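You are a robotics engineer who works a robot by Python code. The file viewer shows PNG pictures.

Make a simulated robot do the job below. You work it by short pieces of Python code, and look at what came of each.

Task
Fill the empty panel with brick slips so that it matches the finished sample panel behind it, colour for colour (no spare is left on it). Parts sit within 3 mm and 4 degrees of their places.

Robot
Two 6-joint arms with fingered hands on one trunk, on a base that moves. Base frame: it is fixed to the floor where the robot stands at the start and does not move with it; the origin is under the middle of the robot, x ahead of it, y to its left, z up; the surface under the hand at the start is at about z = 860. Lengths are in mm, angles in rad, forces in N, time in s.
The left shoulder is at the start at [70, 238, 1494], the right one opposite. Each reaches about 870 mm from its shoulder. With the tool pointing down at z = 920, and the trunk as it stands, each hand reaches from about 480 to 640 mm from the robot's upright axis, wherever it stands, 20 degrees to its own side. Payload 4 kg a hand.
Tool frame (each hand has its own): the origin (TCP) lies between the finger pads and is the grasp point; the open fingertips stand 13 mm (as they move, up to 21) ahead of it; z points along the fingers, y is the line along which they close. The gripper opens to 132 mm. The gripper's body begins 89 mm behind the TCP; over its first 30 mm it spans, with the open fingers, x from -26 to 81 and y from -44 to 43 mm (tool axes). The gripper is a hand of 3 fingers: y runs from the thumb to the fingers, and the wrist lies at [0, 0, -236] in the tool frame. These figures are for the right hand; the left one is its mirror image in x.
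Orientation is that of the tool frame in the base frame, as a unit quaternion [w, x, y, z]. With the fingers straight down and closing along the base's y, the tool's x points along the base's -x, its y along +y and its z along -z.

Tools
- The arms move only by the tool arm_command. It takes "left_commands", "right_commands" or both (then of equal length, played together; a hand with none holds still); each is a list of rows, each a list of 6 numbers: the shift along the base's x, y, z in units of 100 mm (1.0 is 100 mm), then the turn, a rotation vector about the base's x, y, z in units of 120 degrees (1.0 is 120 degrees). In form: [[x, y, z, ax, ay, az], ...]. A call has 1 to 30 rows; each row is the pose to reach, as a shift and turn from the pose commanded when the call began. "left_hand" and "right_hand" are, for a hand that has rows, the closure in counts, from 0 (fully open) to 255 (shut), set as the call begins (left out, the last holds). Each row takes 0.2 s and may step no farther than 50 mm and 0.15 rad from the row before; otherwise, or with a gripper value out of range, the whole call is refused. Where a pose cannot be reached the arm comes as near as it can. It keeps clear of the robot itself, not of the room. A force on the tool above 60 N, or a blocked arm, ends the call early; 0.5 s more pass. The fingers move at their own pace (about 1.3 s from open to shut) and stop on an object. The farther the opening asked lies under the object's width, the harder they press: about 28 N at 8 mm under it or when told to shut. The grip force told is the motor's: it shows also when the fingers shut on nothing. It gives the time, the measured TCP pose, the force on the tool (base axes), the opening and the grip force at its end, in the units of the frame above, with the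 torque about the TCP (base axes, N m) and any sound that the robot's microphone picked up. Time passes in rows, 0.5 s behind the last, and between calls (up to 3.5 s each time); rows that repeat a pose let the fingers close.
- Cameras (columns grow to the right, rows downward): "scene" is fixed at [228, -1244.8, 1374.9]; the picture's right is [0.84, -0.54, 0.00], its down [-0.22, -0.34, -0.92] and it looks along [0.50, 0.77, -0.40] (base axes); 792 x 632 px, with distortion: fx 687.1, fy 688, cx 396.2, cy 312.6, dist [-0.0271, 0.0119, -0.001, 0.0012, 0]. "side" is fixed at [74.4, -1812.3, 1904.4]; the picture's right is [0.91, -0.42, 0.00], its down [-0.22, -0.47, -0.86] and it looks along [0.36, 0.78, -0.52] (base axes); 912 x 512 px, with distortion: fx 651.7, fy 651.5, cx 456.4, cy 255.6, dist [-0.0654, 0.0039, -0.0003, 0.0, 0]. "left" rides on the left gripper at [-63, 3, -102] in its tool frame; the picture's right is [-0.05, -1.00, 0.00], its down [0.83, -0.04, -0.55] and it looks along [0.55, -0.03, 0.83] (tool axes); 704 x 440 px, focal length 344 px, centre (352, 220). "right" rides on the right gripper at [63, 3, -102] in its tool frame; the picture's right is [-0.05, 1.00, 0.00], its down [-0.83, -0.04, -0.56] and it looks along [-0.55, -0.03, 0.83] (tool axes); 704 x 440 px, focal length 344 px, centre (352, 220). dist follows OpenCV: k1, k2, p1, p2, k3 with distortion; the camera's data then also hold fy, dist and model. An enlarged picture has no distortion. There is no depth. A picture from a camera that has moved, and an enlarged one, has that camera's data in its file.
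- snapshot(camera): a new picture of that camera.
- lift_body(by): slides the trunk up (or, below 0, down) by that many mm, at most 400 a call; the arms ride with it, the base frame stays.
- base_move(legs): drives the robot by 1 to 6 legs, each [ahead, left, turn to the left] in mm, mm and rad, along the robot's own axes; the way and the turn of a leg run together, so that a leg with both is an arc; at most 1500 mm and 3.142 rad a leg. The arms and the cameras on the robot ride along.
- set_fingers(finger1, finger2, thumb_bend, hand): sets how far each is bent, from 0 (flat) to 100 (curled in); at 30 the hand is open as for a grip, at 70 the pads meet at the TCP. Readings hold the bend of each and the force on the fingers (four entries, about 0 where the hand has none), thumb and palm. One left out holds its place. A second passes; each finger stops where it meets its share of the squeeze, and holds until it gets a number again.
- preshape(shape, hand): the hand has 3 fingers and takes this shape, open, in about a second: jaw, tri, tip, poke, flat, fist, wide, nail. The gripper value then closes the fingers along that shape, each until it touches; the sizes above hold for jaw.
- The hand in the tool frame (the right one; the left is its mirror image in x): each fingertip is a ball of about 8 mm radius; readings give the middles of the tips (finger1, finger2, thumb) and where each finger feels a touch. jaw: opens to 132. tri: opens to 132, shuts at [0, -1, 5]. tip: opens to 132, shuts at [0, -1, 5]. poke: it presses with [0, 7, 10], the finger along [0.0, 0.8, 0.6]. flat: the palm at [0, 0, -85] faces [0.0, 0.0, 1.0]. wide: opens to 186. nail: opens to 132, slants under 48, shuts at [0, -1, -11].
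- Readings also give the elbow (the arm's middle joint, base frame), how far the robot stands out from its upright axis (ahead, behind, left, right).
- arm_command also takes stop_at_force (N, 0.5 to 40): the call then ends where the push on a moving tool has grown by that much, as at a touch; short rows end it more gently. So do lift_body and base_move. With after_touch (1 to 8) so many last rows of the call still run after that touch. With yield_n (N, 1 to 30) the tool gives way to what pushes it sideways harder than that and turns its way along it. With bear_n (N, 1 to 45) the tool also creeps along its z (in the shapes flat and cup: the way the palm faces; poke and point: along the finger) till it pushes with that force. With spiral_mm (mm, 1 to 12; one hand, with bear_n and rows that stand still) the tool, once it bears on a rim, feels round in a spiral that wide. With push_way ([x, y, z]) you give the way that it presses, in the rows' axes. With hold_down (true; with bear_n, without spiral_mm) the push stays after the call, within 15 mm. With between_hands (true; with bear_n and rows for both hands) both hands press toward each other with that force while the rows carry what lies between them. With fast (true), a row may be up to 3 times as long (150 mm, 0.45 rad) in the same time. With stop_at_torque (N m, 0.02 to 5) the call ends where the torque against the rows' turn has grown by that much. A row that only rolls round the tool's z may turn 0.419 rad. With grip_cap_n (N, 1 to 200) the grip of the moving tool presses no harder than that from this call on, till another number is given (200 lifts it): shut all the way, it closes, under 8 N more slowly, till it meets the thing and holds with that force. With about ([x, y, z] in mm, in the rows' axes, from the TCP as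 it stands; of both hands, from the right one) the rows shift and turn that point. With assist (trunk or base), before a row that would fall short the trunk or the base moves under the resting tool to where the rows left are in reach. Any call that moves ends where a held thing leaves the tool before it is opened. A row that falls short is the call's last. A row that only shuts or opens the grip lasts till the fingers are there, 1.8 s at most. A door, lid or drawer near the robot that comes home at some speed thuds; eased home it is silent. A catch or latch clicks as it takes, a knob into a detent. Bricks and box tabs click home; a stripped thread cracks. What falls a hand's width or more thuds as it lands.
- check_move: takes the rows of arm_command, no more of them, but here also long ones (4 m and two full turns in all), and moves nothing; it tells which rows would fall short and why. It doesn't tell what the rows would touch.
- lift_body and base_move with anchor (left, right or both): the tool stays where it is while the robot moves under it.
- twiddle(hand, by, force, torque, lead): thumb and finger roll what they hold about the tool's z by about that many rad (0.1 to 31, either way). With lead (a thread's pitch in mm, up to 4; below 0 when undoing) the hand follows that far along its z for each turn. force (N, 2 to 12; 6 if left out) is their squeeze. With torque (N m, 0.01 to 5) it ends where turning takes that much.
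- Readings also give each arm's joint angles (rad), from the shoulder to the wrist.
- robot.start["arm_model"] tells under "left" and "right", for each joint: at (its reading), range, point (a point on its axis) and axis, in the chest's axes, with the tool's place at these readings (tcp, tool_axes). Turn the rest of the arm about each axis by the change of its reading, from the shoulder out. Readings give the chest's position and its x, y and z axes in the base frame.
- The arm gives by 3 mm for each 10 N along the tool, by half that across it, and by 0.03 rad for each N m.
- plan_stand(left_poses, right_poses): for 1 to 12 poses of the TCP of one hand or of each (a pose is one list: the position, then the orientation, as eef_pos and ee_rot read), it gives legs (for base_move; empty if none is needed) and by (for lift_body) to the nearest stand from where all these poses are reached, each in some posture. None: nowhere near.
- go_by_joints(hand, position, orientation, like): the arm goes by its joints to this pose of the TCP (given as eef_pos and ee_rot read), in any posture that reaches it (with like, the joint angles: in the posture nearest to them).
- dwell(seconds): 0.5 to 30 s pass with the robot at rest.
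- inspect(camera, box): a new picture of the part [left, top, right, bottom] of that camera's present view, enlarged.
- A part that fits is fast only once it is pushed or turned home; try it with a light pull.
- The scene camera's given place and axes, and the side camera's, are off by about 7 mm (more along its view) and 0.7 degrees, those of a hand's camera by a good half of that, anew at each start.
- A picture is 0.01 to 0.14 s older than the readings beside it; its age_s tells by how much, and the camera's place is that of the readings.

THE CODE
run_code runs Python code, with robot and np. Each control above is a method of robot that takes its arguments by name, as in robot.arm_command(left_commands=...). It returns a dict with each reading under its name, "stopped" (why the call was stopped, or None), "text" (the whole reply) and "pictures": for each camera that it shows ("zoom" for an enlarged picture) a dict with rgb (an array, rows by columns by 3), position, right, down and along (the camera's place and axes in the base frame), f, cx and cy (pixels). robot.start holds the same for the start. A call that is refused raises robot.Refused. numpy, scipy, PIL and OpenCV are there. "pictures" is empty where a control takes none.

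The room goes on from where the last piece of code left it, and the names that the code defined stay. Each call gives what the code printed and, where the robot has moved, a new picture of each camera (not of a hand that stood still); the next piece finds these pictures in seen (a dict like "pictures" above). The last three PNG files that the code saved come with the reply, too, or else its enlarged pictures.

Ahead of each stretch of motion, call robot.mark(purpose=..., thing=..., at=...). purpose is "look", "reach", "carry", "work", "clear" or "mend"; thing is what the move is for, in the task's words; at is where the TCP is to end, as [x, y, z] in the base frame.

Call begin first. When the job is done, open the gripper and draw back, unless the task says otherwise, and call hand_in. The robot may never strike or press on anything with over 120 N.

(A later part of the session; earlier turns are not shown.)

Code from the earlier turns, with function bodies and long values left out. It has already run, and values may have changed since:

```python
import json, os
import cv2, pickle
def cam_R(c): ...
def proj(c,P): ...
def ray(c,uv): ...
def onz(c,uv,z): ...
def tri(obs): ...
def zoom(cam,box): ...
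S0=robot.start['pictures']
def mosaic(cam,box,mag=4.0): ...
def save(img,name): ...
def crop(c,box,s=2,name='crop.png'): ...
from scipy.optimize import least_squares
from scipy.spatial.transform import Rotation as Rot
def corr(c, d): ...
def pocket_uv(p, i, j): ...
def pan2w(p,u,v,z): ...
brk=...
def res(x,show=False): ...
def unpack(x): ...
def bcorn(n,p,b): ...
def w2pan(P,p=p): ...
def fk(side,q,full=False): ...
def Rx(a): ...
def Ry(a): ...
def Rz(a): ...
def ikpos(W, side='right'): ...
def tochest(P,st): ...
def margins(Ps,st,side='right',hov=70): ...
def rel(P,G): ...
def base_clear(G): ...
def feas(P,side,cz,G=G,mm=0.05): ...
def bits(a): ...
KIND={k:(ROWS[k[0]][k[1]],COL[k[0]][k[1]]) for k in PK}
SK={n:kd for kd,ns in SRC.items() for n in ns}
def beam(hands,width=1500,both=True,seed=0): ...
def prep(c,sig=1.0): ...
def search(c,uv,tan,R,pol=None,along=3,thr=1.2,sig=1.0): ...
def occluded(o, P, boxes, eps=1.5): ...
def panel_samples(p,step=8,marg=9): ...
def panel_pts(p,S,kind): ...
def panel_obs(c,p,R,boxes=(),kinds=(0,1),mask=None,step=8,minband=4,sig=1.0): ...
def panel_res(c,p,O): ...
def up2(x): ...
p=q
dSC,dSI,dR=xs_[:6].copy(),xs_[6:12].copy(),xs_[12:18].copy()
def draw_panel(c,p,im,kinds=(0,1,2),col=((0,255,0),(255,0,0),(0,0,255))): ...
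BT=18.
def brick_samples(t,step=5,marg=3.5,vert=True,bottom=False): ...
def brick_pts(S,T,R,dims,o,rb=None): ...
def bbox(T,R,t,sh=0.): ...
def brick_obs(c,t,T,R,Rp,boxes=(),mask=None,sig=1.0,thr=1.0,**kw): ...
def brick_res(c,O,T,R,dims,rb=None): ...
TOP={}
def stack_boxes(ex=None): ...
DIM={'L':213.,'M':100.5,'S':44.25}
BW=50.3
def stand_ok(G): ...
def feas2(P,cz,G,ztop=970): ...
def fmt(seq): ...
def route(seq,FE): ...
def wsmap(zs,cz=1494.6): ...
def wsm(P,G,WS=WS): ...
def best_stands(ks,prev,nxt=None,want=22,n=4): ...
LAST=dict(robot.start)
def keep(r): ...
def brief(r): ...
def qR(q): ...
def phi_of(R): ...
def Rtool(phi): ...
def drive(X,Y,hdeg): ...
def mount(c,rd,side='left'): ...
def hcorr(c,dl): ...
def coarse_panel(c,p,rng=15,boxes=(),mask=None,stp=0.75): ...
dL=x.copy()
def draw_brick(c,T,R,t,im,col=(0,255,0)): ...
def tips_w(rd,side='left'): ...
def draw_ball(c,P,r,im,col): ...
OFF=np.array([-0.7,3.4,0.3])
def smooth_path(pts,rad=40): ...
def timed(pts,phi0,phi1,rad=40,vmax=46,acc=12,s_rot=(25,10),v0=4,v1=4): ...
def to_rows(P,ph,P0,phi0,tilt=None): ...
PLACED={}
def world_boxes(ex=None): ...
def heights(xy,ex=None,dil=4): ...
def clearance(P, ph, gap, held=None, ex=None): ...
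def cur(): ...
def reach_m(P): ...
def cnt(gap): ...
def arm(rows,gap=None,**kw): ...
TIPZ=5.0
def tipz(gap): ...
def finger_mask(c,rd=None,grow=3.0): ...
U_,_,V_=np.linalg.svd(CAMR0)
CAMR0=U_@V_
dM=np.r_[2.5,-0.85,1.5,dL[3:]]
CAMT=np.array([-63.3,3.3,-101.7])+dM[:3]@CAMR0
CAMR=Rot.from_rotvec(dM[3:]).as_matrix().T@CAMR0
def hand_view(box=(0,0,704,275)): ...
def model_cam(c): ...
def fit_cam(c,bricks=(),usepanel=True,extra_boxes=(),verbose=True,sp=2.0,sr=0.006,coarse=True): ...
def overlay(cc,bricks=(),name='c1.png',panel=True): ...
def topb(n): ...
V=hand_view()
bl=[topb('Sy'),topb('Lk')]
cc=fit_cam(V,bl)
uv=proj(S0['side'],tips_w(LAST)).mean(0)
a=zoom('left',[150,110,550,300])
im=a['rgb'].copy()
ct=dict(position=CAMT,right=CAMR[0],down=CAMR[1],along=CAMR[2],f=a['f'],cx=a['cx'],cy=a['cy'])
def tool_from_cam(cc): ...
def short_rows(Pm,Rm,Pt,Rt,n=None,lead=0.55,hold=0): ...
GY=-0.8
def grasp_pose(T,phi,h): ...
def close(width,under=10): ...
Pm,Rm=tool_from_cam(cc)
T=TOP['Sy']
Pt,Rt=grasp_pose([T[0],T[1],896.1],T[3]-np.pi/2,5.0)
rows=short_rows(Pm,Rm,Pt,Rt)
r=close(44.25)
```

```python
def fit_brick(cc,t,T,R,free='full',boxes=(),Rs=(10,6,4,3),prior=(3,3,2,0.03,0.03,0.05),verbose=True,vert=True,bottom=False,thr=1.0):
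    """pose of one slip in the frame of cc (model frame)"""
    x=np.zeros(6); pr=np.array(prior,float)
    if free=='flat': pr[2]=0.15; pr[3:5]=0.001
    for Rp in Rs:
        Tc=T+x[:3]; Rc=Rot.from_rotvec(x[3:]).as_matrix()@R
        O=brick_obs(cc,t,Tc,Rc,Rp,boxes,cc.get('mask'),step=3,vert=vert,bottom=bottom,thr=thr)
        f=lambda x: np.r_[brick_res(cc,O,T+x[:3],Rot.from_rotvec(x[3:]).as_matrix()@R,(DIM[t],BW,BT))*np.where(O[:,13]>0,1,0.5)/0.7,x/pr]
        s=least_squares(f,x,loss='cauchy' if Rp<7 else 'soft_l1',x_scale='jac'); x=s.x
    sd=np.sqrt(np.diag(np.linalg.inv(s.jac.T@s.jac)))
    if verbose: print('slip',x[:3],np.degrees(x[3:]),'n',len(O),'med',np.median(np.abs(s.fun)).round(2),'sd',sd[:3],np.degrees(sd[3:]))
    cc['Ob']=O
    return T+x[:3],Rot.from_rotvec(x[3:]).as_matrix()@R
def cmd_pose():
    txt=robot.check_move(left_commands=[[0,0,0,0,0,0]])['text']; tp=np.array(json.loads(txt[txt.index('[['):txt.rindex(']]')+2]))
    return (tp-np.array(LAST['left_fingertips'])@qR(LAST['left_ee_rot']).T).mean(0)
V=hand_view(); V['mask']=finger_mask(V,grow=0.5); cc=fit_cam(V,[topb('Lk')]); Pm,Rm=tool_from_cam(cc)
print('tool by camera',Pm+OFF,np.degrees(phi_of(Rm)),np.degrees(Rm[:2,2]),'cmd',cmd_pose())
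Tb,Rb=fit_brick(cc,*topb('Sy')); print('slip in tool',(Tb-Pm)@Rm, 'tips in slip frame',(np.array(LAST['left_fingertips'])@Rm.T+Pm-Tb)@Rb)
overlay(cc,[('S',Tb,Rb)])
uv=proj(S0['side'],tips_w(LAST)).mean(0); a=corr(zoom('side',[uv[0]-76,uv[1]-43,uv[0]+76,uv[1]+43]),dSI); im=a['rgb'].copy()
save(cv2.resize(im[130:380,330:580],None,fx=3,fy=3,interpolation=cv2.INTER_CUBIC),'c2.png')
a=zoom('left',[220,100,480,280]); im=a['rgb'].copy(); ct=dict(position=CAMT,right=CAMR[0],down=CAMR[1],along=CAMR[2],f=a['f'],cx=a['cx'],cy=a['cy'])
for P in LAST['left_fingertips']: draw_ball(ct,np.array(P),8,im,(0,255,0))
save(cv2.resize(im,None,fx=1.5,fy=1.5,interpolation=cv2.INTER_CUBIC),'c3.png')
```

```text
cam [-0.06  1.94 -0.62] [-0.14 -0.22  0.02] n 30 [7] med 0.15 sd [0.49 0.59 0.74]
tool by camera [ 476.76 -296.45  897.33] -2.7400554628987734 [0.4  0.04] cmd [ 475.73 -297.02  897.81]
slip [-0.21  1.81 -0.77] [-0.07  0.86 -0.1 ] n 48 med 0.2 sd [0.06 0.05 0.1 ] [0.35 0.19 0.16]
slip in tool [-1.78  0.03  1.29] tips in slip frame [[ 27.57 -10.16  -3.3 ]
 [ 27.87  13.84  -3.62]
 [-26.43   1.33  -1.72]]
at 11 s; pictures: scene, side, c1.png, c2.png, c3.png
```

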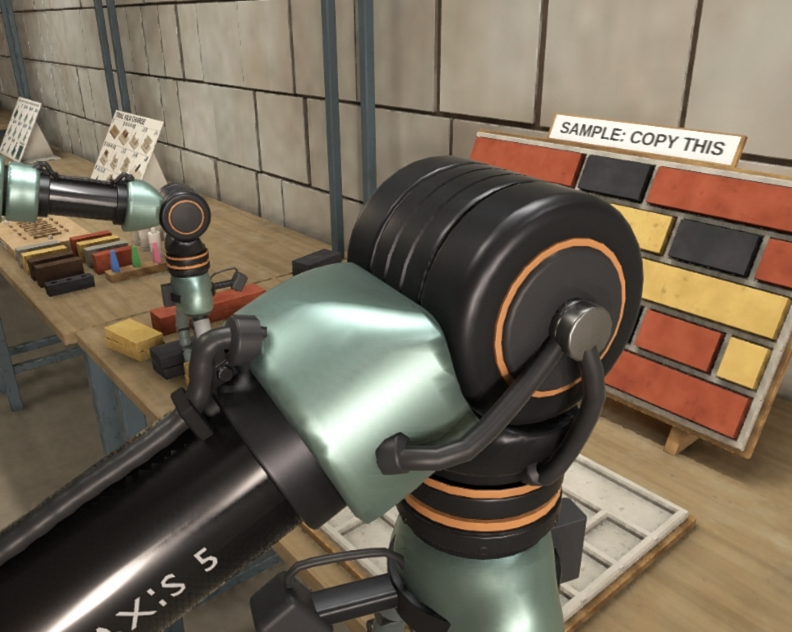

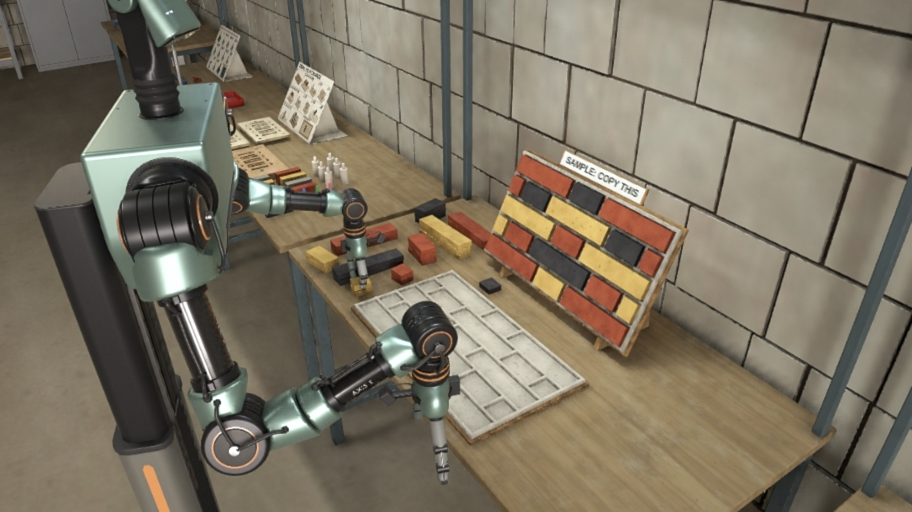

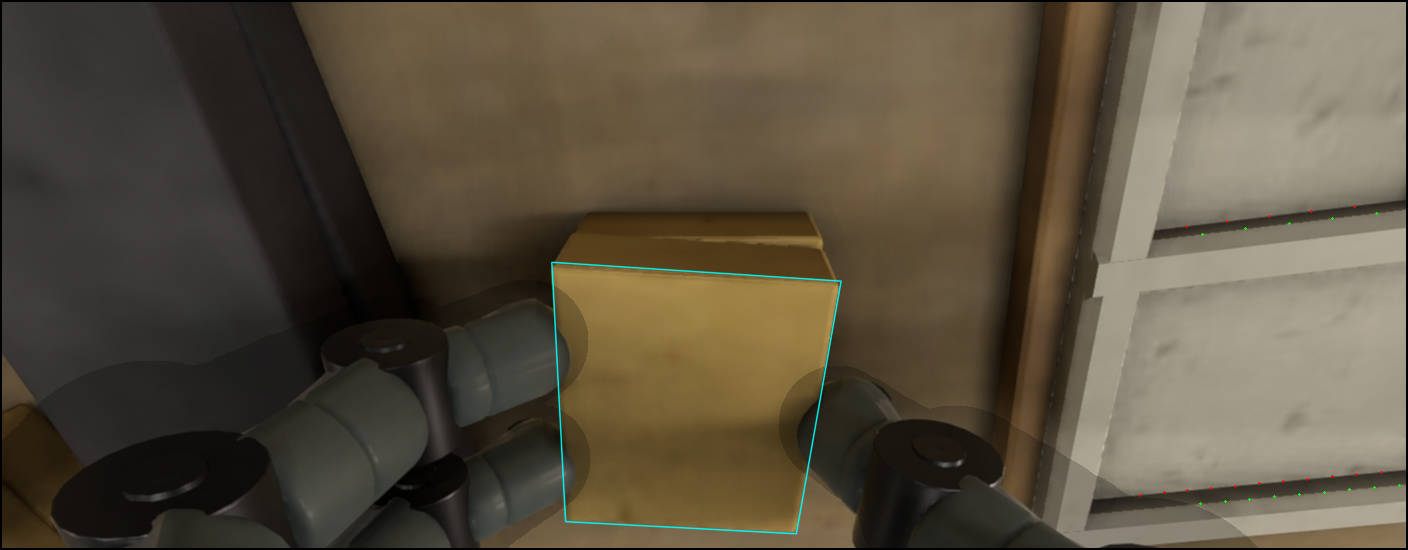

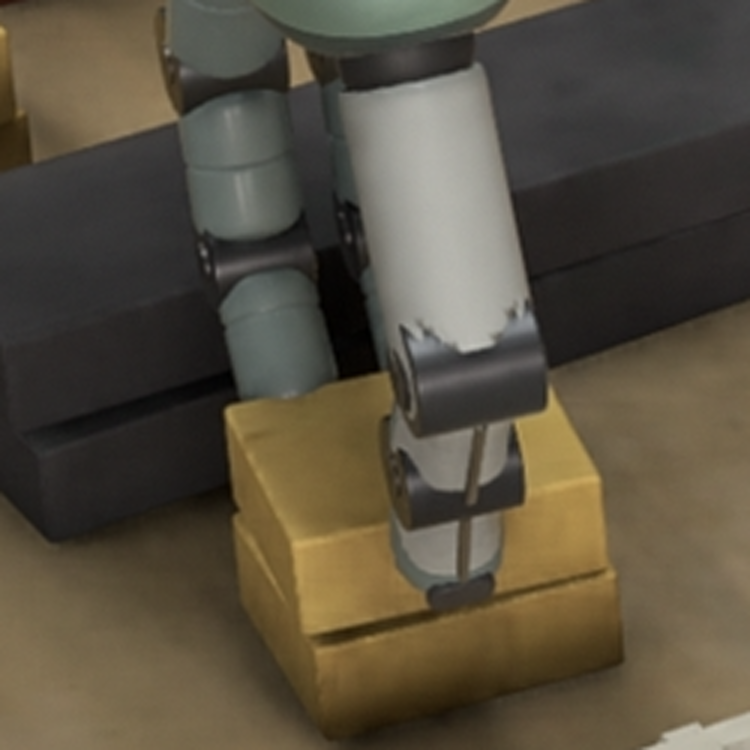

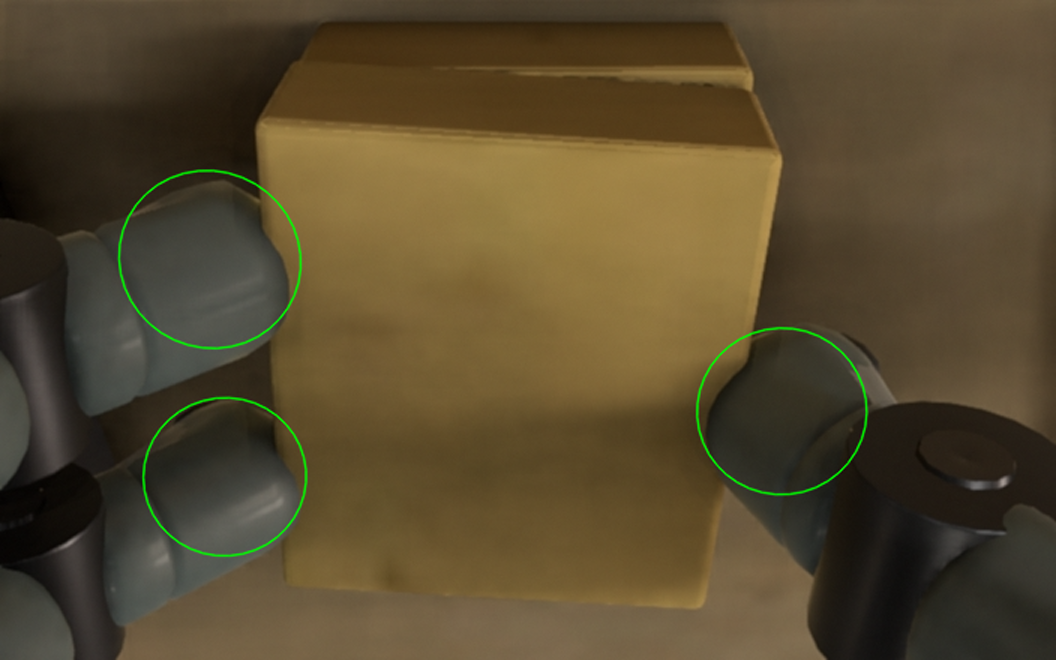

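```python
def cmd_fit(n=6):
    """commanded pose from check_move (fingertips are told to 1 mm, so dither)"""
    acc=[]
    for k in range(n):
        dd=np.array([(k+.5)/n-.5]*3)
        txt=robot.check_move(left_commands=[[*(dd/100).tolist(),0,0,0]])['text']; acc.append(np.array(json.loads(txt[txt.index('[['):txt.rindex(']]')+2]))-dd)
    W=np.mean(acc,0); Tt=np.array(LAST['left_fingertips']); A=Tt-Tt.mean(0); B=W-W.mean(0)
    R=Rot.align_vectors(B,A)[0].as_matrix(); return W.mean(0)-R@Tt.mean(0),R
Pc,Rc=cmd_fit(); print(Pc,np.degrees(phi_of(Rc)),np.degrees(Rc[:2,2]))
CMD=[Pc,Rot.from_rotvec([0,np.radians(-0.39),0]).as_matrix()@Rtool(np.radians(-3.07))]; print(np.degrees(CMD[1][:2,2]))
def arm(rows,gap=None,**kw):
    if gap is not None: kw['left_hand']=cnt(gap)
    r=keep(robot.arm_command(left_commands=rows,**kw)); brief(r)
    if r['stopped'] is None:
        CMD[0]=CMD[0]+np.array(rows[-1][:3])*100; CMD[1]=Rot.from_rotvec(np.array(rows[-1][3:])*2*np.pi/3).as_matrix()@CMD[1]
    else:
        print(r['text'][:400]); CMD[0]=cmd_fit()[0]
    if 'sound' in r['text'] or 'heard' in r['text']: print([l for l in r['text'].split('\n') if 'sound' in l or 'heard' in l])
    print('   reading-cmd',np.array(r['left_eef_pos'])-CMD[0],np.degrees(Rot.from_matrix(qR(r['left_ee_rot'])@CMD[1].T).as_rotvec()))
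    return r
def wrap(a): return (a+np.pi)%(2*np.pi)-np.pi
def plan(way,Pt,Rt,gap,held=None,ex=None,rad=40,show=False,**kw):
    """rows from the commanded pose through way points to Pt,Rt (robot frame)"""
    P0,R0=CMD; ph0=phi_of(R0); ph1=ph0+wrap(phi_of(Rt)-ph0)
    P,ph,f=timed([P0]+list(way)+[Pt],ph0,ph1,rad=rad,**kw)
    tilt=Rot.from_matrix(Rt@(Rz(ph1-ph0)@R0).T).as_rotvec(); rows=to_rows(P,ph,P0,ph0,tilt)
    cl=clearance(P,ph,gap,held,ex); m=reach_m(P)
    if show: print(np.c_[P,np.degrees(ph),cl,m['m'],m['r']])
    txt=robot.check_move(left_commands=rows[:30])['text'].split('\n')[0]
    print(len(rows),'rows; clear',cl.round(0).astype(int).tolist(),'reach min',m['m'].min().round(2),'r max',m['r'].max().round(0),'|',txt)
    return rows,txt.startswith('every row')
def slot(k,dz=0.):
    return pan2w(p,*pocket_uv(p,*k)[:2],p['zf']+BT+dz),Rz(p['yaw']-np.pi/2)
def tool_for(k,inh,phi,dz):
    T,R=slot(k,dz); tb,Rb=inh
    Rt=min([R@Rb.T,R@Rz(np.pi)@Rb.T],key=lambda Q:abs(wrap(phi_of(Q)-phi)))
    return T-Rt@tb,Rt
def held_box(t,inh):
    ax=np.abs(inh[1][:2,:2])@np.array([DIM[t]/2,BW/2]); return ax[0]+abs(inh[0][0]),ax[1]+abs(inh[0][1]),inh[0][2]+BT
def pop(n):
    TOP[n]=TOP[n].copy(); TOP[n][2]-=18
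Tb,Rb=fit_brick(cc,*topb('Sy'),prior=(3,3,2,0.003,0.003,0.05))
INH=((Tb-Pm)@Rm,Rm.T@Rb); print(INH[0])
pop('Sy')
Pt,Rt=tool_for((1,0),INH,p['yaw'],15); Pt=Pt+OFF
rows,ok=plan([CMD[0]+[0,0,26],Pt+[0,0,19]],Pt,Rt,40,held_box('S',INH),rad=[(18,35),(35,12)],vmax=30,acc=8,v0=2,s_rot=(12,10))
robot.mark(purpose='carry',thing='small yellow brick slip',at=[float(v) for v in Pt-[0,0,13]])
if ok: r=arm(rows); print(r['left_fingertips'],r['left_finger forces'])
```

```text
[ 475.87 -297.12  897.72] -2.899235332259575 [ 0.91 -0.04]
[0.39 0.  ]
slip [-0.21  1.81 -0.73] [-0.04  0.86 -0.09] n 46 med 0.2 sd [0.06 0.05 0.11] [0.17 0.2  0.17]
[-1.79  0.02  1.26]
9 rows; clear [4, 16, 23, 25, 25, 25, 22, 15, 7] reach min 0.5 r max 538.0 | every row is in reach
t 13.3 stop None pos [529.6, -396.6, 906.7] phi 8.37 tilt [1.12 0.43] F [0.4, 0.7, -0.5] T [0.04, 0.02, -0.02] gap 39.9 grip 19.1
   reading-cmd [-1.56  0.48  0.19] [0.1  0.11 0.18]
[[-12.1, 27.5, 4.9], [11.9, 28.0, 4.7], [-0.1, -28.4, 4.4]] [9.2, 9.3, 0.0, 0.1, 18.5, 0.0]
at 13 s; pictures: scene, left, side
```

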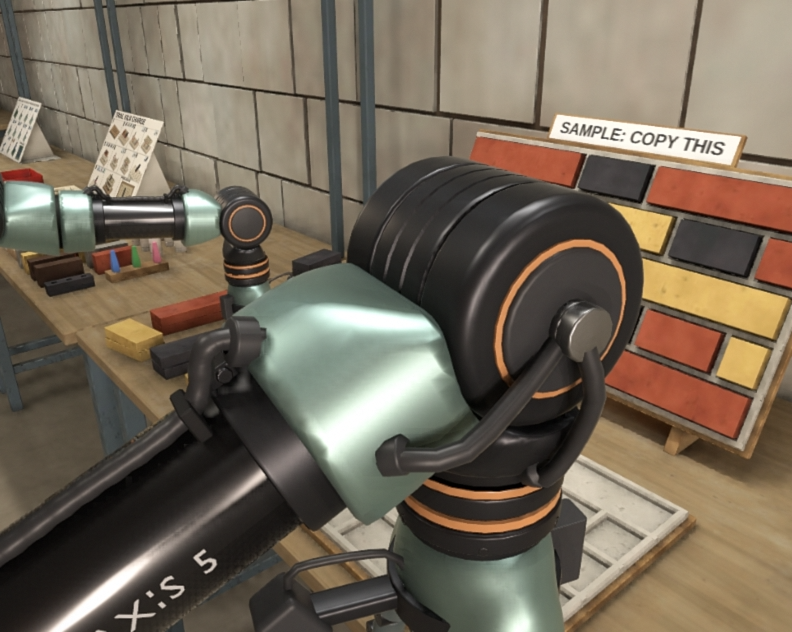

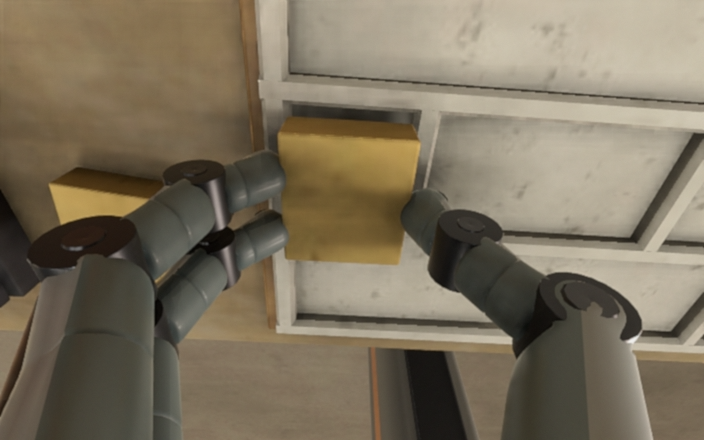

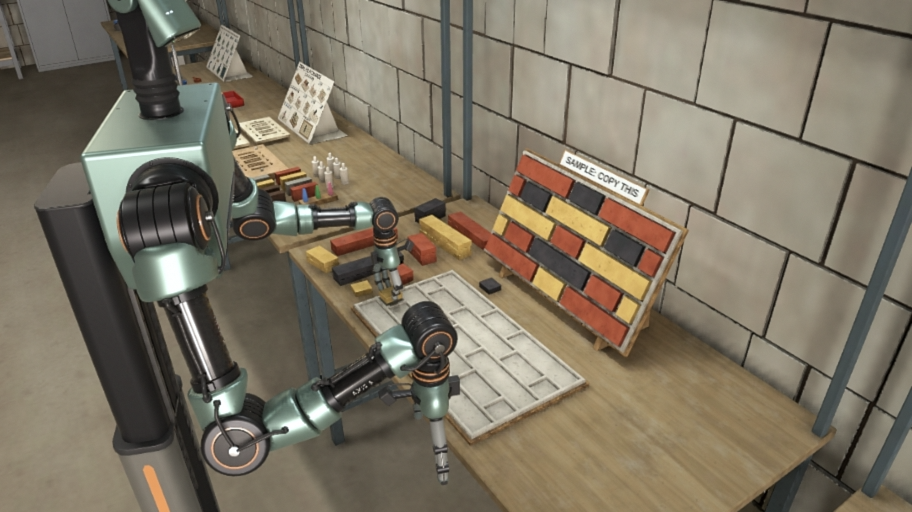

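```python
CAL=[]
def slot_err(k,T,R):
    T0,R0=slot(k); e=(T-T0)@R0; Q=R0.T@R
    if Q[0,0]<0: Q=Q@Rz(np.pi)
    return e,np.degrees(Rot.from_matrix(Q).as_rotvec())
def measure_held(k,t,bricks=(),name='c1.png',prior=(2,2,1.5,0.004,0.004,0.03),box=(0,0,704,330)):
    global INH
    V=hand_view(box); V['mask']=finger_mask(V,grow=1.0)
    Pm,Rm=tool_from_cam(model_cam(V)); hb=bbox(Pm+Rm@INH[0],Rm@INH[1],t,-1.5)
    cc=fit_cam(V,bricks,extra_boxes=[hb]); Pm,Rm=tool_from_cam(cc)
    Tb,Rb=fit_brick(cc,t,Pm+Rm@INH[0],Rm@INH[1],prior=prior); INH=((Tb-Pm)@Rm,Rm.T@Rb)
    e,w=slot_err(k,Tb,Rb); print('in hand',INH[0],'| off the pocket (u,v,z)',e,'deg',w)
    print('   camera-cmd',Pm+OFF-CMD[0],np.degrees(Rot.from_matrix(Rm@CMD[1].T).as_rotvec()))
    CAL.append((V,cc,CMD[0].copy(),CMD[1].copy()))
    overlay(cc,[(t,Tb,Rb)]+list(bricks),name); return cc,Pm,Rm,Tb,Rb
cc,Pm,Rm,Tb,Rb=measure_held((1,0),'S')
uv=proj(S0['side'],tips_w(LAST)).mean(0); a=corr(zoom('side',[uv[0]-76,uv[1]-43,uv[0]+76,uv[1]+43]),dSI); im=a['rgb'].copy(); draw_brick(a,Tb,Rb,'S',im)
save(cv2.resize(im[130:380,330:580],None,fx=3,fy=3,interpolation=cv2.INTER_CUBIC),'c2.png')
```

```text
cam [0.48 1.76 0.13] [ 0.08 -0.23  0.  ] n 122 [] med 0.33 sd [0.09 0.14 0.15]
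slip [ 0.01 -0.47 -0.42] [ 0.06 -0.04 -0.07] n 49 med 0.24 sd [0.06 0.04 0.11] [0.2  0.16 0.11]
in hand [-1.72 -0.44  1.68] | off the pocket (u,v,z) [-0.64 -1.05 13.46] deg [0.11 0.07 0.12]
   camera-cmd [-1.14  0.95 -1.12] [ 0.02 -0.06  0.2 ]
at 13 s; pictures: c1.png, c2.png
```

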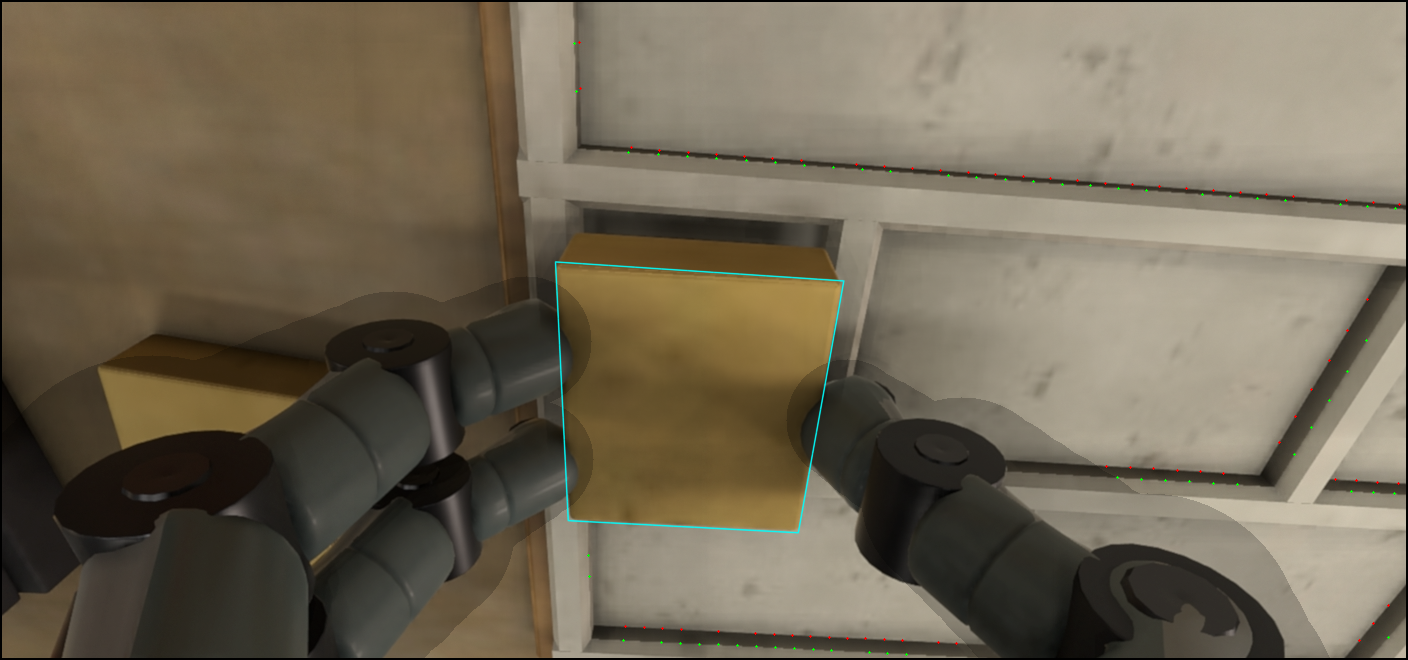

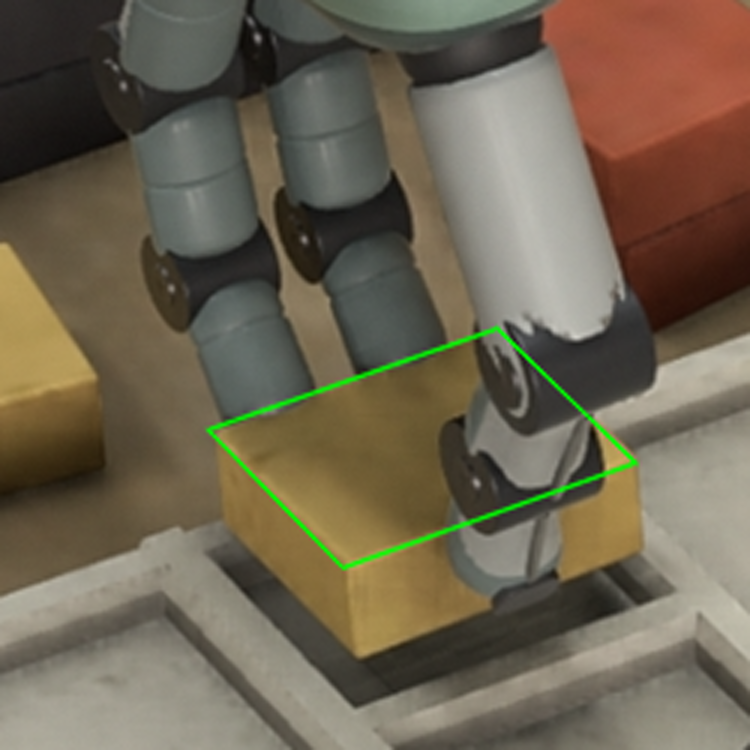

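```python
def lower(k,Pm,Rm,dz,force=5,level=True,lead=0.4,n=4):
    Pt,Rt=tool_for(k,INH,phi_of(Rm),dz)
    if not level:
        Rt=Rz(wrap(phi_of(Rt)-phi_of(Rm)))@Rm; Pt=slot(k,dz)[0]-Rt@INH[0]
    rows=short_rows(Pm,Rm,Pt,Rt,n=n,lead=lead); print('lower',(Pt-Pm))
    r=arm(rows,stop_at_force=force); print(r['left_finger forces']); return r
r=lower((1,0),Pm,Rm,0.3); print(r['text'][-900:])
```

```text
lower [  1.13  -0.49 -13.16]
t 14.6 stop None pos [531.1, -397.8, 893.1] phi 8.37 tilt [1.   0.53] F [-2.3, 0.5, 0.9] T [0.03, 0.03, -0.03] gap 40.0 grip 19.8
   reading-cmd [-1.19 -0.23 -0.25] [0.29 0.13 0.3 ]
[9.4, 11.1, 0.1, 0.0, 19.3, 0.0]
ft_joint angles: [0.106, 0.37, 0.0, 1.318, 0.361, -1.421, 1.822]
left_elbow: [218.6, -375.5, 1201.6]
right_eef_pos: [366.7, -1082.2, 1064.7]
right_ee_rot: [0.001, 0.097, 0.995, 0.001]
right_force: [0.6, -0.7, 0.0]
right_torque: [-0.03, -0.02, 0.04]
right_finger_gap: 131.9
right_grasp_force: 0.1
right_shape: jaw
right_bend: [30.0, 30.0, 30.0]
right_finger forces: [0.1, 0.1, 0.1, 0.1, 0.0, 0.0]
right_fingertips: [[11.6, 74.1, 5.1], [-11.9, 74.1, 5.2], [-0.2, -74.8, 4.5]]
right_joint angles: [0.059, 0.326, 0.0, 1.977, 0.363, -2.011, -1.429]
right_elbow: [68.0, -1056.8, 1195.8]
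left joints allow a turn about the tool's z of: [4.712, -1.047]
trunk travel left (down, up): [-940.0, 0.0]
robot x, y, heading: [18.3, -698.3, -0.198]
stands out: [526.0, 247.0, 462.0, 403.0]
chest position: [21.0, -699.0, 1494.6]
chest axes: [[0.9809, -0.1946, -0.0016], [0.1946, 0.9809, 0.0], [0.0016, -0.0003, 1.0]]
at 15 s; pictures: scene, left, side
```

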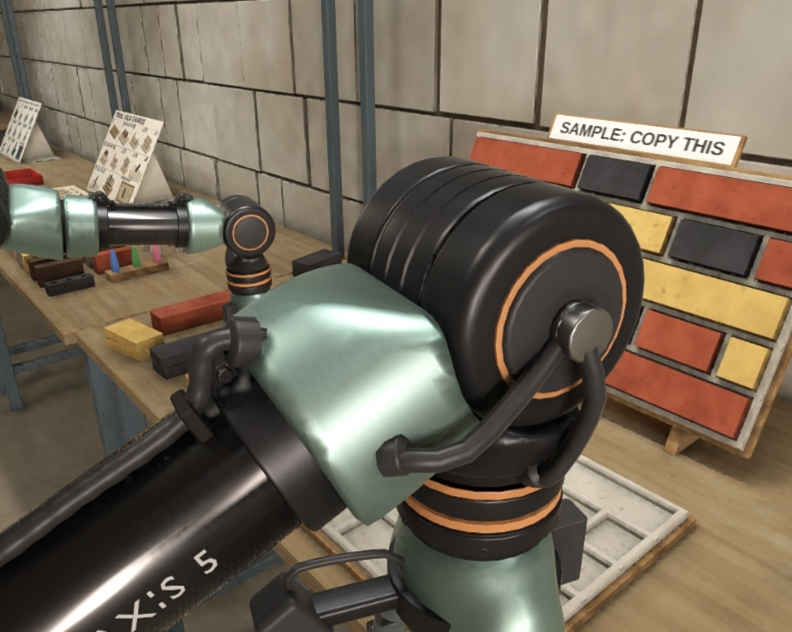

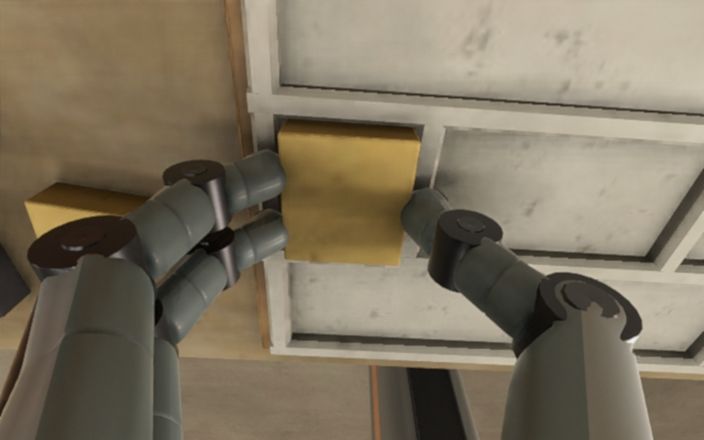

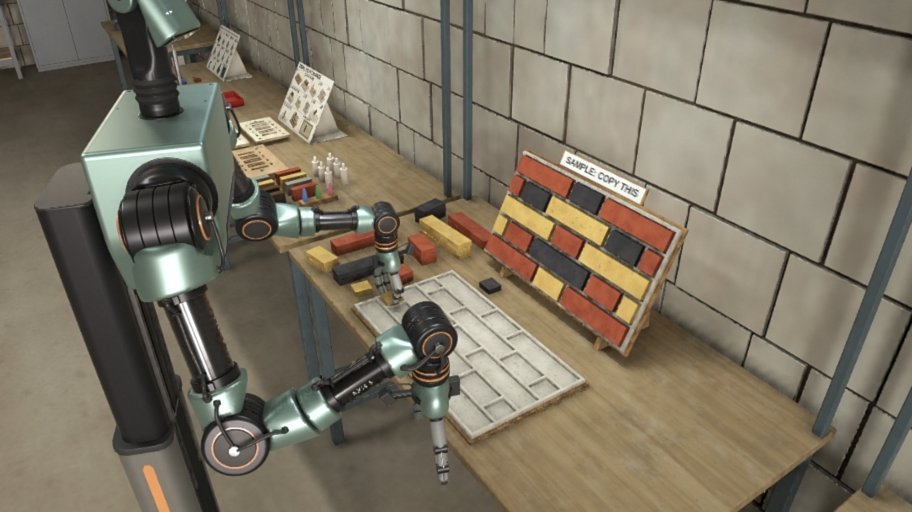

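```python
cc,Pm,Rm,Tb,Rb=measure_held((1,0),'S')
def release(k,width,thing,extra=10):
    robot.mark(purpose='clear',thing=thing,at=[float(v) for v in CMD[0]])
    r=arm([[0,0,0,0,0,0]],width+extra); print(r['left_fingertips'],r['left_finger forces']); return r
def check_placed(k,bricks=(),name='c1.png',box=(0,0,704,330)):
    t=KIND[k][0]; V=hand_view(box); V['mask']=finger_mask(V,grow=1.0); T,R=slot(k)
    cc=fit_cam(V,bricks,extra_boxes=[bbox(T,R,t,-1.5)]); Tb,Rb=fit_brick(cc,t,T,R,boxes=[b_ for b_ in world_boxes() if np.linalg.norm(b_[0][:2]-T[:2])>8],prior=(2,2,2,0.01,0.01,0.03))
    e,w=slot_err(k,Tb,Rb); print('PLACED',k,'off (u,v,z)',e,'deg',w); PLACED[k]=(Tb,Rb); overlay(cc,[(t,Tb,Rb)]+list(bricks),name); return cc
r=release((1,0),44.25,'small yellow brick slip'); cc=check_placed((1,0))
```

```text
cam [ 0.73  1.64 -0.15] [ 0.17 -0.33 -0.09] n 75 [] med 0.33 sd [0.28 0.43 0.38]
slip [-0.12 -0.03  0.03] [-0.04  0.5  -0.06] n 46 med 0.14 sd [0.06 0.04 0.12] [0.19 0.23 0.11]
in hand [-1.6  -0.46  1.65] | off the pocket (u,v,z) [0.47 0.63 1.52] deg [-0.31  0.33 -0.07]
   camera-cmd [-0.34  0.59  0.06] [ 0.35 -0.21  0.19]
t 15.7 stop None pos [532.9, -397.4, 894.3] phi 8.37 tilt [1.12 0.43] F [0.3, -0.1, -0.8] T [0.03, 0.01, 0.0] gap 54.6 grip 0.0
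   reading-cmd [0.61 0.17 0.95] [0.19 0.01 0.3 ]
[[-12.1, 35.3, 5.7], [11.6, 36.6, 4.3], [-0.6, -36.2, 4.9]] [0.0, 0.1, 0.0, 0.0, 0.1, 0.1]
cam [0.25 0.31 0.64] [ 0.2  -0.3  -0.04] n 72 [] med 0.29 sd [0.26 0.39 0.38]
slip [ 0.9  -0.78  0.  ] [ 0.15  0.28 -0.12] n 85 med 0.35 sd [0.08 0.03 0.09] [0.3  0.21 0.1 ]
PLACED (1, 0) off (u,v,z) [0.89 0.79 0.  ] deg [-0.25  0.19 -0.12]
at 16 s; pictures: scene, left, side, c1.png
```

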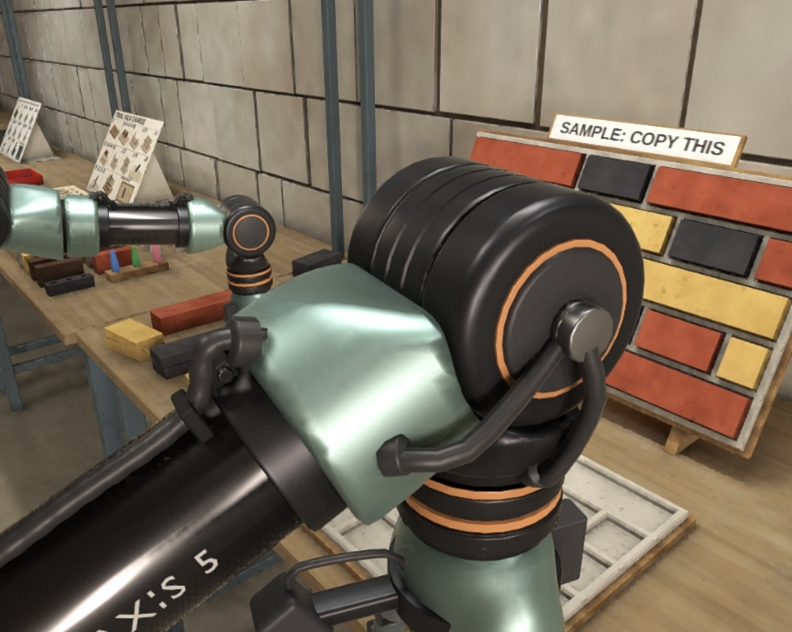

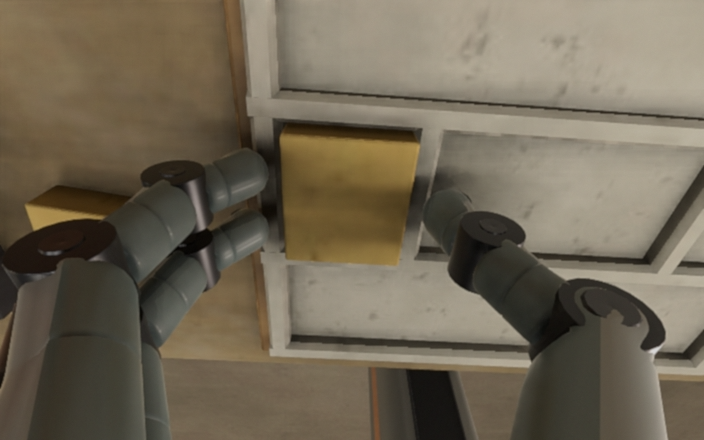

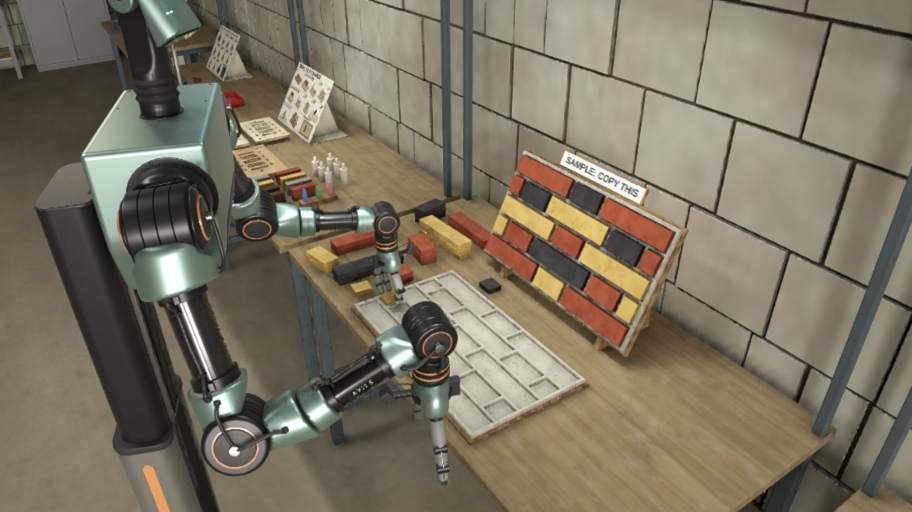

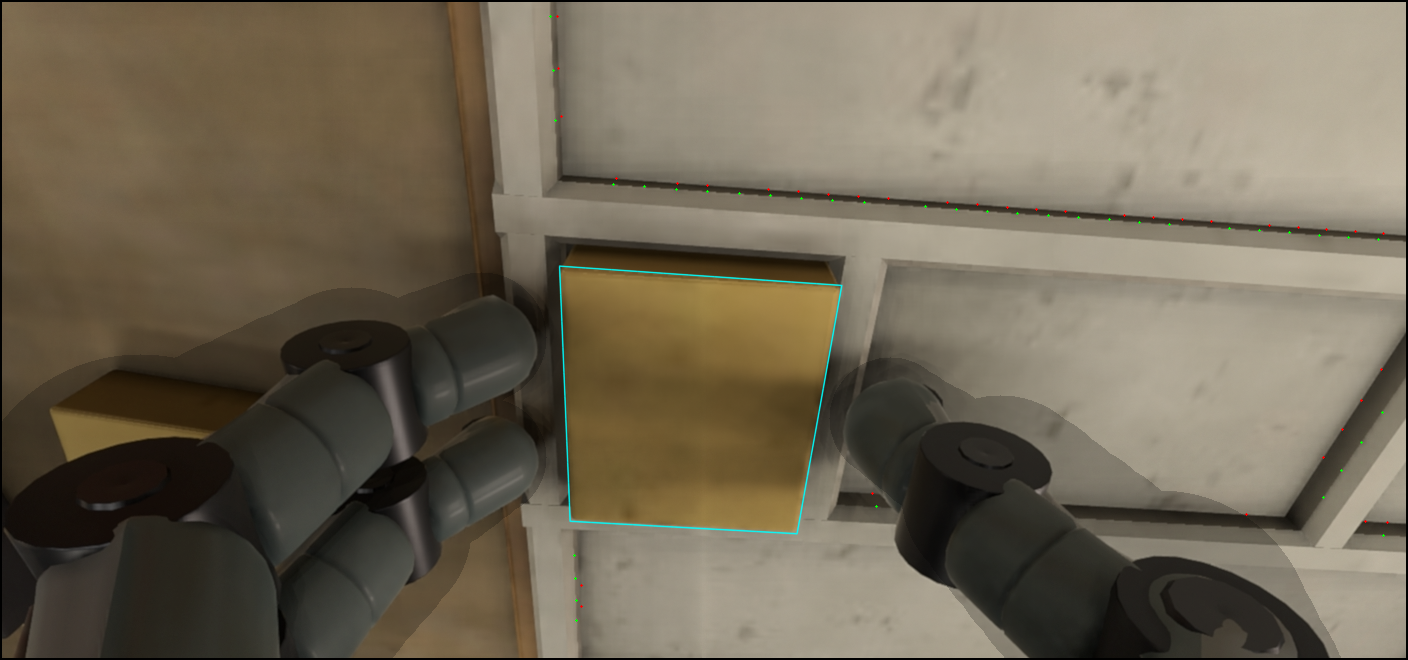

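```python
TIPZ=4.3; GY=-0.3
NAME={'r':'red','y':'yellow','k':'black'}; SIZE={'L':'long','M':'half','S':'small'}
def thing(n): return f"{SIZE[SK[n][0]]} {NAME[SK[n][1]]} brick slip"
def pick_phi(n,lengthwise,near):
    a=TOP[n][3]+(np.pi/2 if lengthwise else 0); return min([a+k*np.pi for k in (-2,-1,0,1)],key=lambda x:abs(x-np.radians(near)))
def reach(n,lengthwise,near,h,via=(),up=45,go=True,extra=20,show=False,zt=None,above=0):
    global PICK
    t=brk[n]['t']; w=DIM[t] if lengthwise else BW; phi=pick_phi(n,lengthwise,near)
    Pt,Rt=grasp_pose(TOP[n],phi,h); Pt=Pt+OFF+[0,0,above]; PICK=dict(n=n,t=t,w=w,phi=phi,h=h)
    z=zt or max(CMD[0][2],Pt[2]-above)+up
    first=[np.r_[CMD[0][:2],z]] if z>CMD[0][2]+5 else []
    way=first+[np.array(v,float) for v in via]+[np.r_[Pt[:2],z]]
    rad=[((z-CMD[0][2])*0.72,90)]*len(first)+[150]*len(via)+[(90,(z-Pt[2])*0.62)]
    print('to',Pt,'phi',np.degrees(phi).round(1))
    rows,ok=plan(way,Pt,Rt,w+extra,ex=None,rad=rad,show=show,v0=5,v1=2,s_rot=(20,30))
    if ok and go:
        robot.mark(purpose='reach',thing=thing(n),at=[float(v) for v in Pt-[0,0,above]]); return arm(rows,w+extra)
def look_pick(name='c1.png',bricks=(),usepanel=False,Rs=(14,8,4,3),box=(0,0,704,330),prior=(3,3,2,0.003,0.003,0.04)):
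    """slip against the hand, from the hand camera"""
    global INH
    n,t=PICK['n'],PICK['t']; V=hand_view(box); V['mask']=finger_mask(V,grow=1.0)
    cc=fit_cam(V,bricks,usepanel) if (len(bricks) or usepanel) else model_cam(V)
    Pm,Rm=tool_from_cam(cc); Tb,Rb=fit_brick(cc,t,TOP[n][:3],Rz(TOP[n][3]),boxes=world_boxes(n),Rs=Rs,prior=prior)
    INH=((Tb-Pm)@Rm,Rm.T@Rb); yaw=np.degrees(np.arctan2(INH[1][1,0],INH[1][0,0]))
    print('slip in tool',INH[0],'yaw',round((yaw+45)%90-45,2),'depth of the pinch',round(TIPZ-INH[0][2],1),'| camera-cmd',Pm+OFF-CMD[0])
    overlay(cc,[(t,Tb,Rb)]+list(bricks),name); return cc,Pm,Rm,Tb,Rb
r=reach('Lk',False,0,5.5,up=42,go=True)
cc,Pm,Rm,Tb,Rb=look_pick()
```

```text
to [ 531.8  -205.21  895.22] phi 5.8
10 rows; clear [11, 27, 28, 34, 65, 25, 19, 46, 30, 23] reach min 0.39 r max 606.0 | every row is in reach
t 18.1 stop None pos [532.2, -204.7, 895.5] phi 5.96 tilt [ 0.02 -0.34] F [-1.5, -0.2, 0.4] T [0.01, -0.01, -0.01] gap 68.9 grip 0.1
   reading-cmd [0.4  0.51 0.28] [-0.34 -0.02  0.2 ]
slip [ 0.13 -1.8   0.92] [ 0.   -0.01 -0.05] n 71 med 0.22 sd [3.   0.3  0.06] [0.17 0.09 0.03]
slip in tool [-0.62 -1.05 -2.01] yaw 0.24 depth of the pinch 6.3 | camera-cmd [-0.57 -1.13  0.1 ]
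at 18 s; pictures: scene, left, side, c1.png
```

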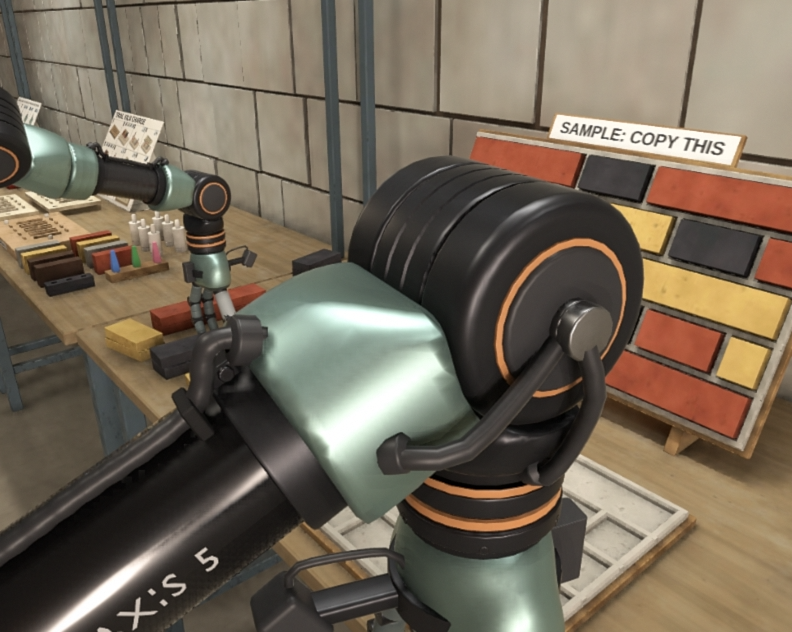

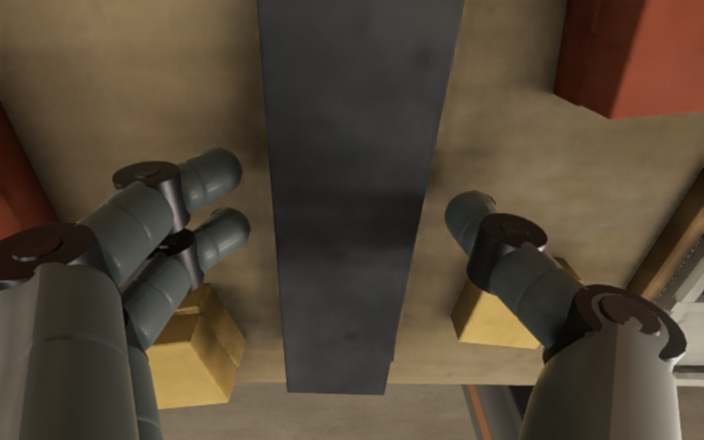

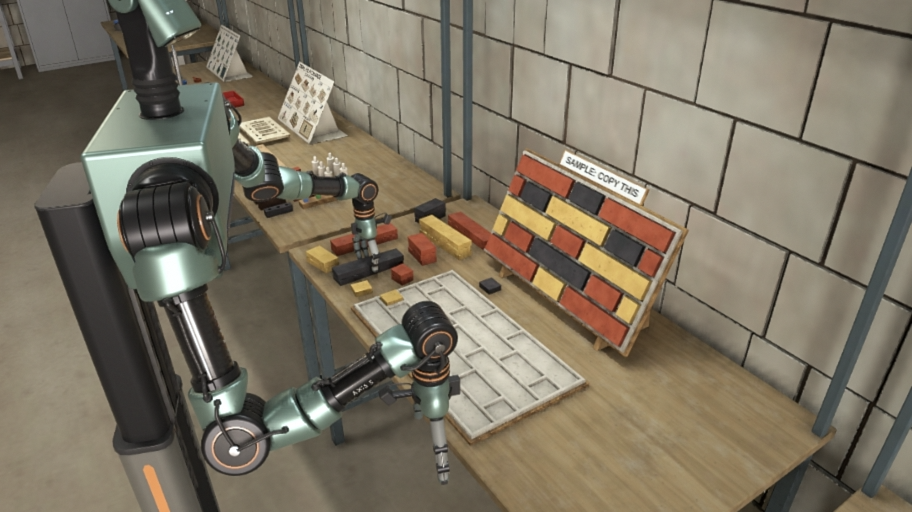

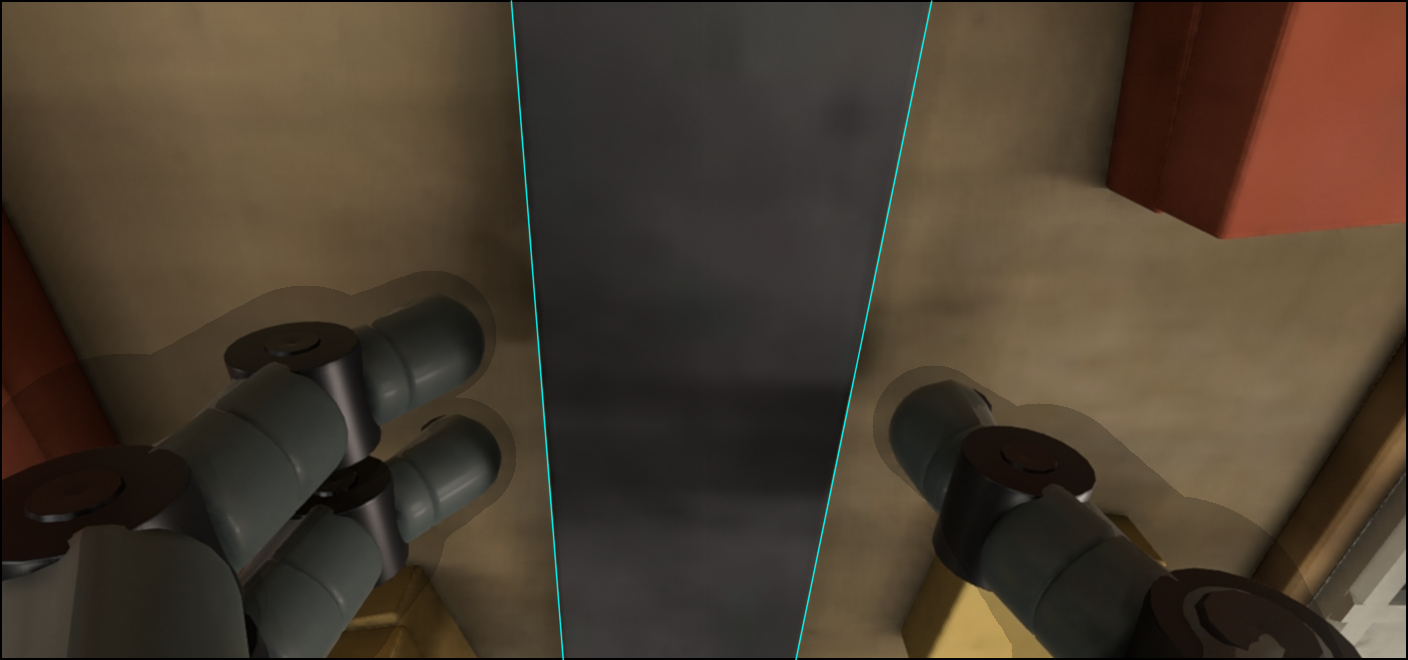

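```python
FULL=(0,0,704,440)
r=close(BW,12)
cc,Pm,Rm,Tb,Rb=look_pick(box=FULL)
```

```text
t 20.0 stop None pos [533.1, -205.1, 894.5] phi 6.07 tilt [ 0.01 -0.11] F [0.0, -0.9, -0.8] T [0.04, 0.01, -0.04] gap 45.7 grip 25.7
   reading-cmd [ 1.3   0.11 -0.72] [-0.11 -0.01  0.31]
[[-13.1, 29.7, 5.2], [11.9, 29.7, 5.0], [0.4, -29.8, 2.1]] [12.4, 12.7, 0.0, 0.1, 25.8, 0.0]
slip [-1.45 -1.14  1.13] [-0.12  0.01  0.03] n 109 med 0.18 sd [0.24 0.03 0.06] [0.15 0.06 0.02]
slip in tool [ 2.65 -0.45 -2.46] yaw 0.13 depth of the pinch 6.8 | camera-cmd [ 1.17 -0.72 -0.13]
at 20 s; pictures: scene, left, side, c1.png
```

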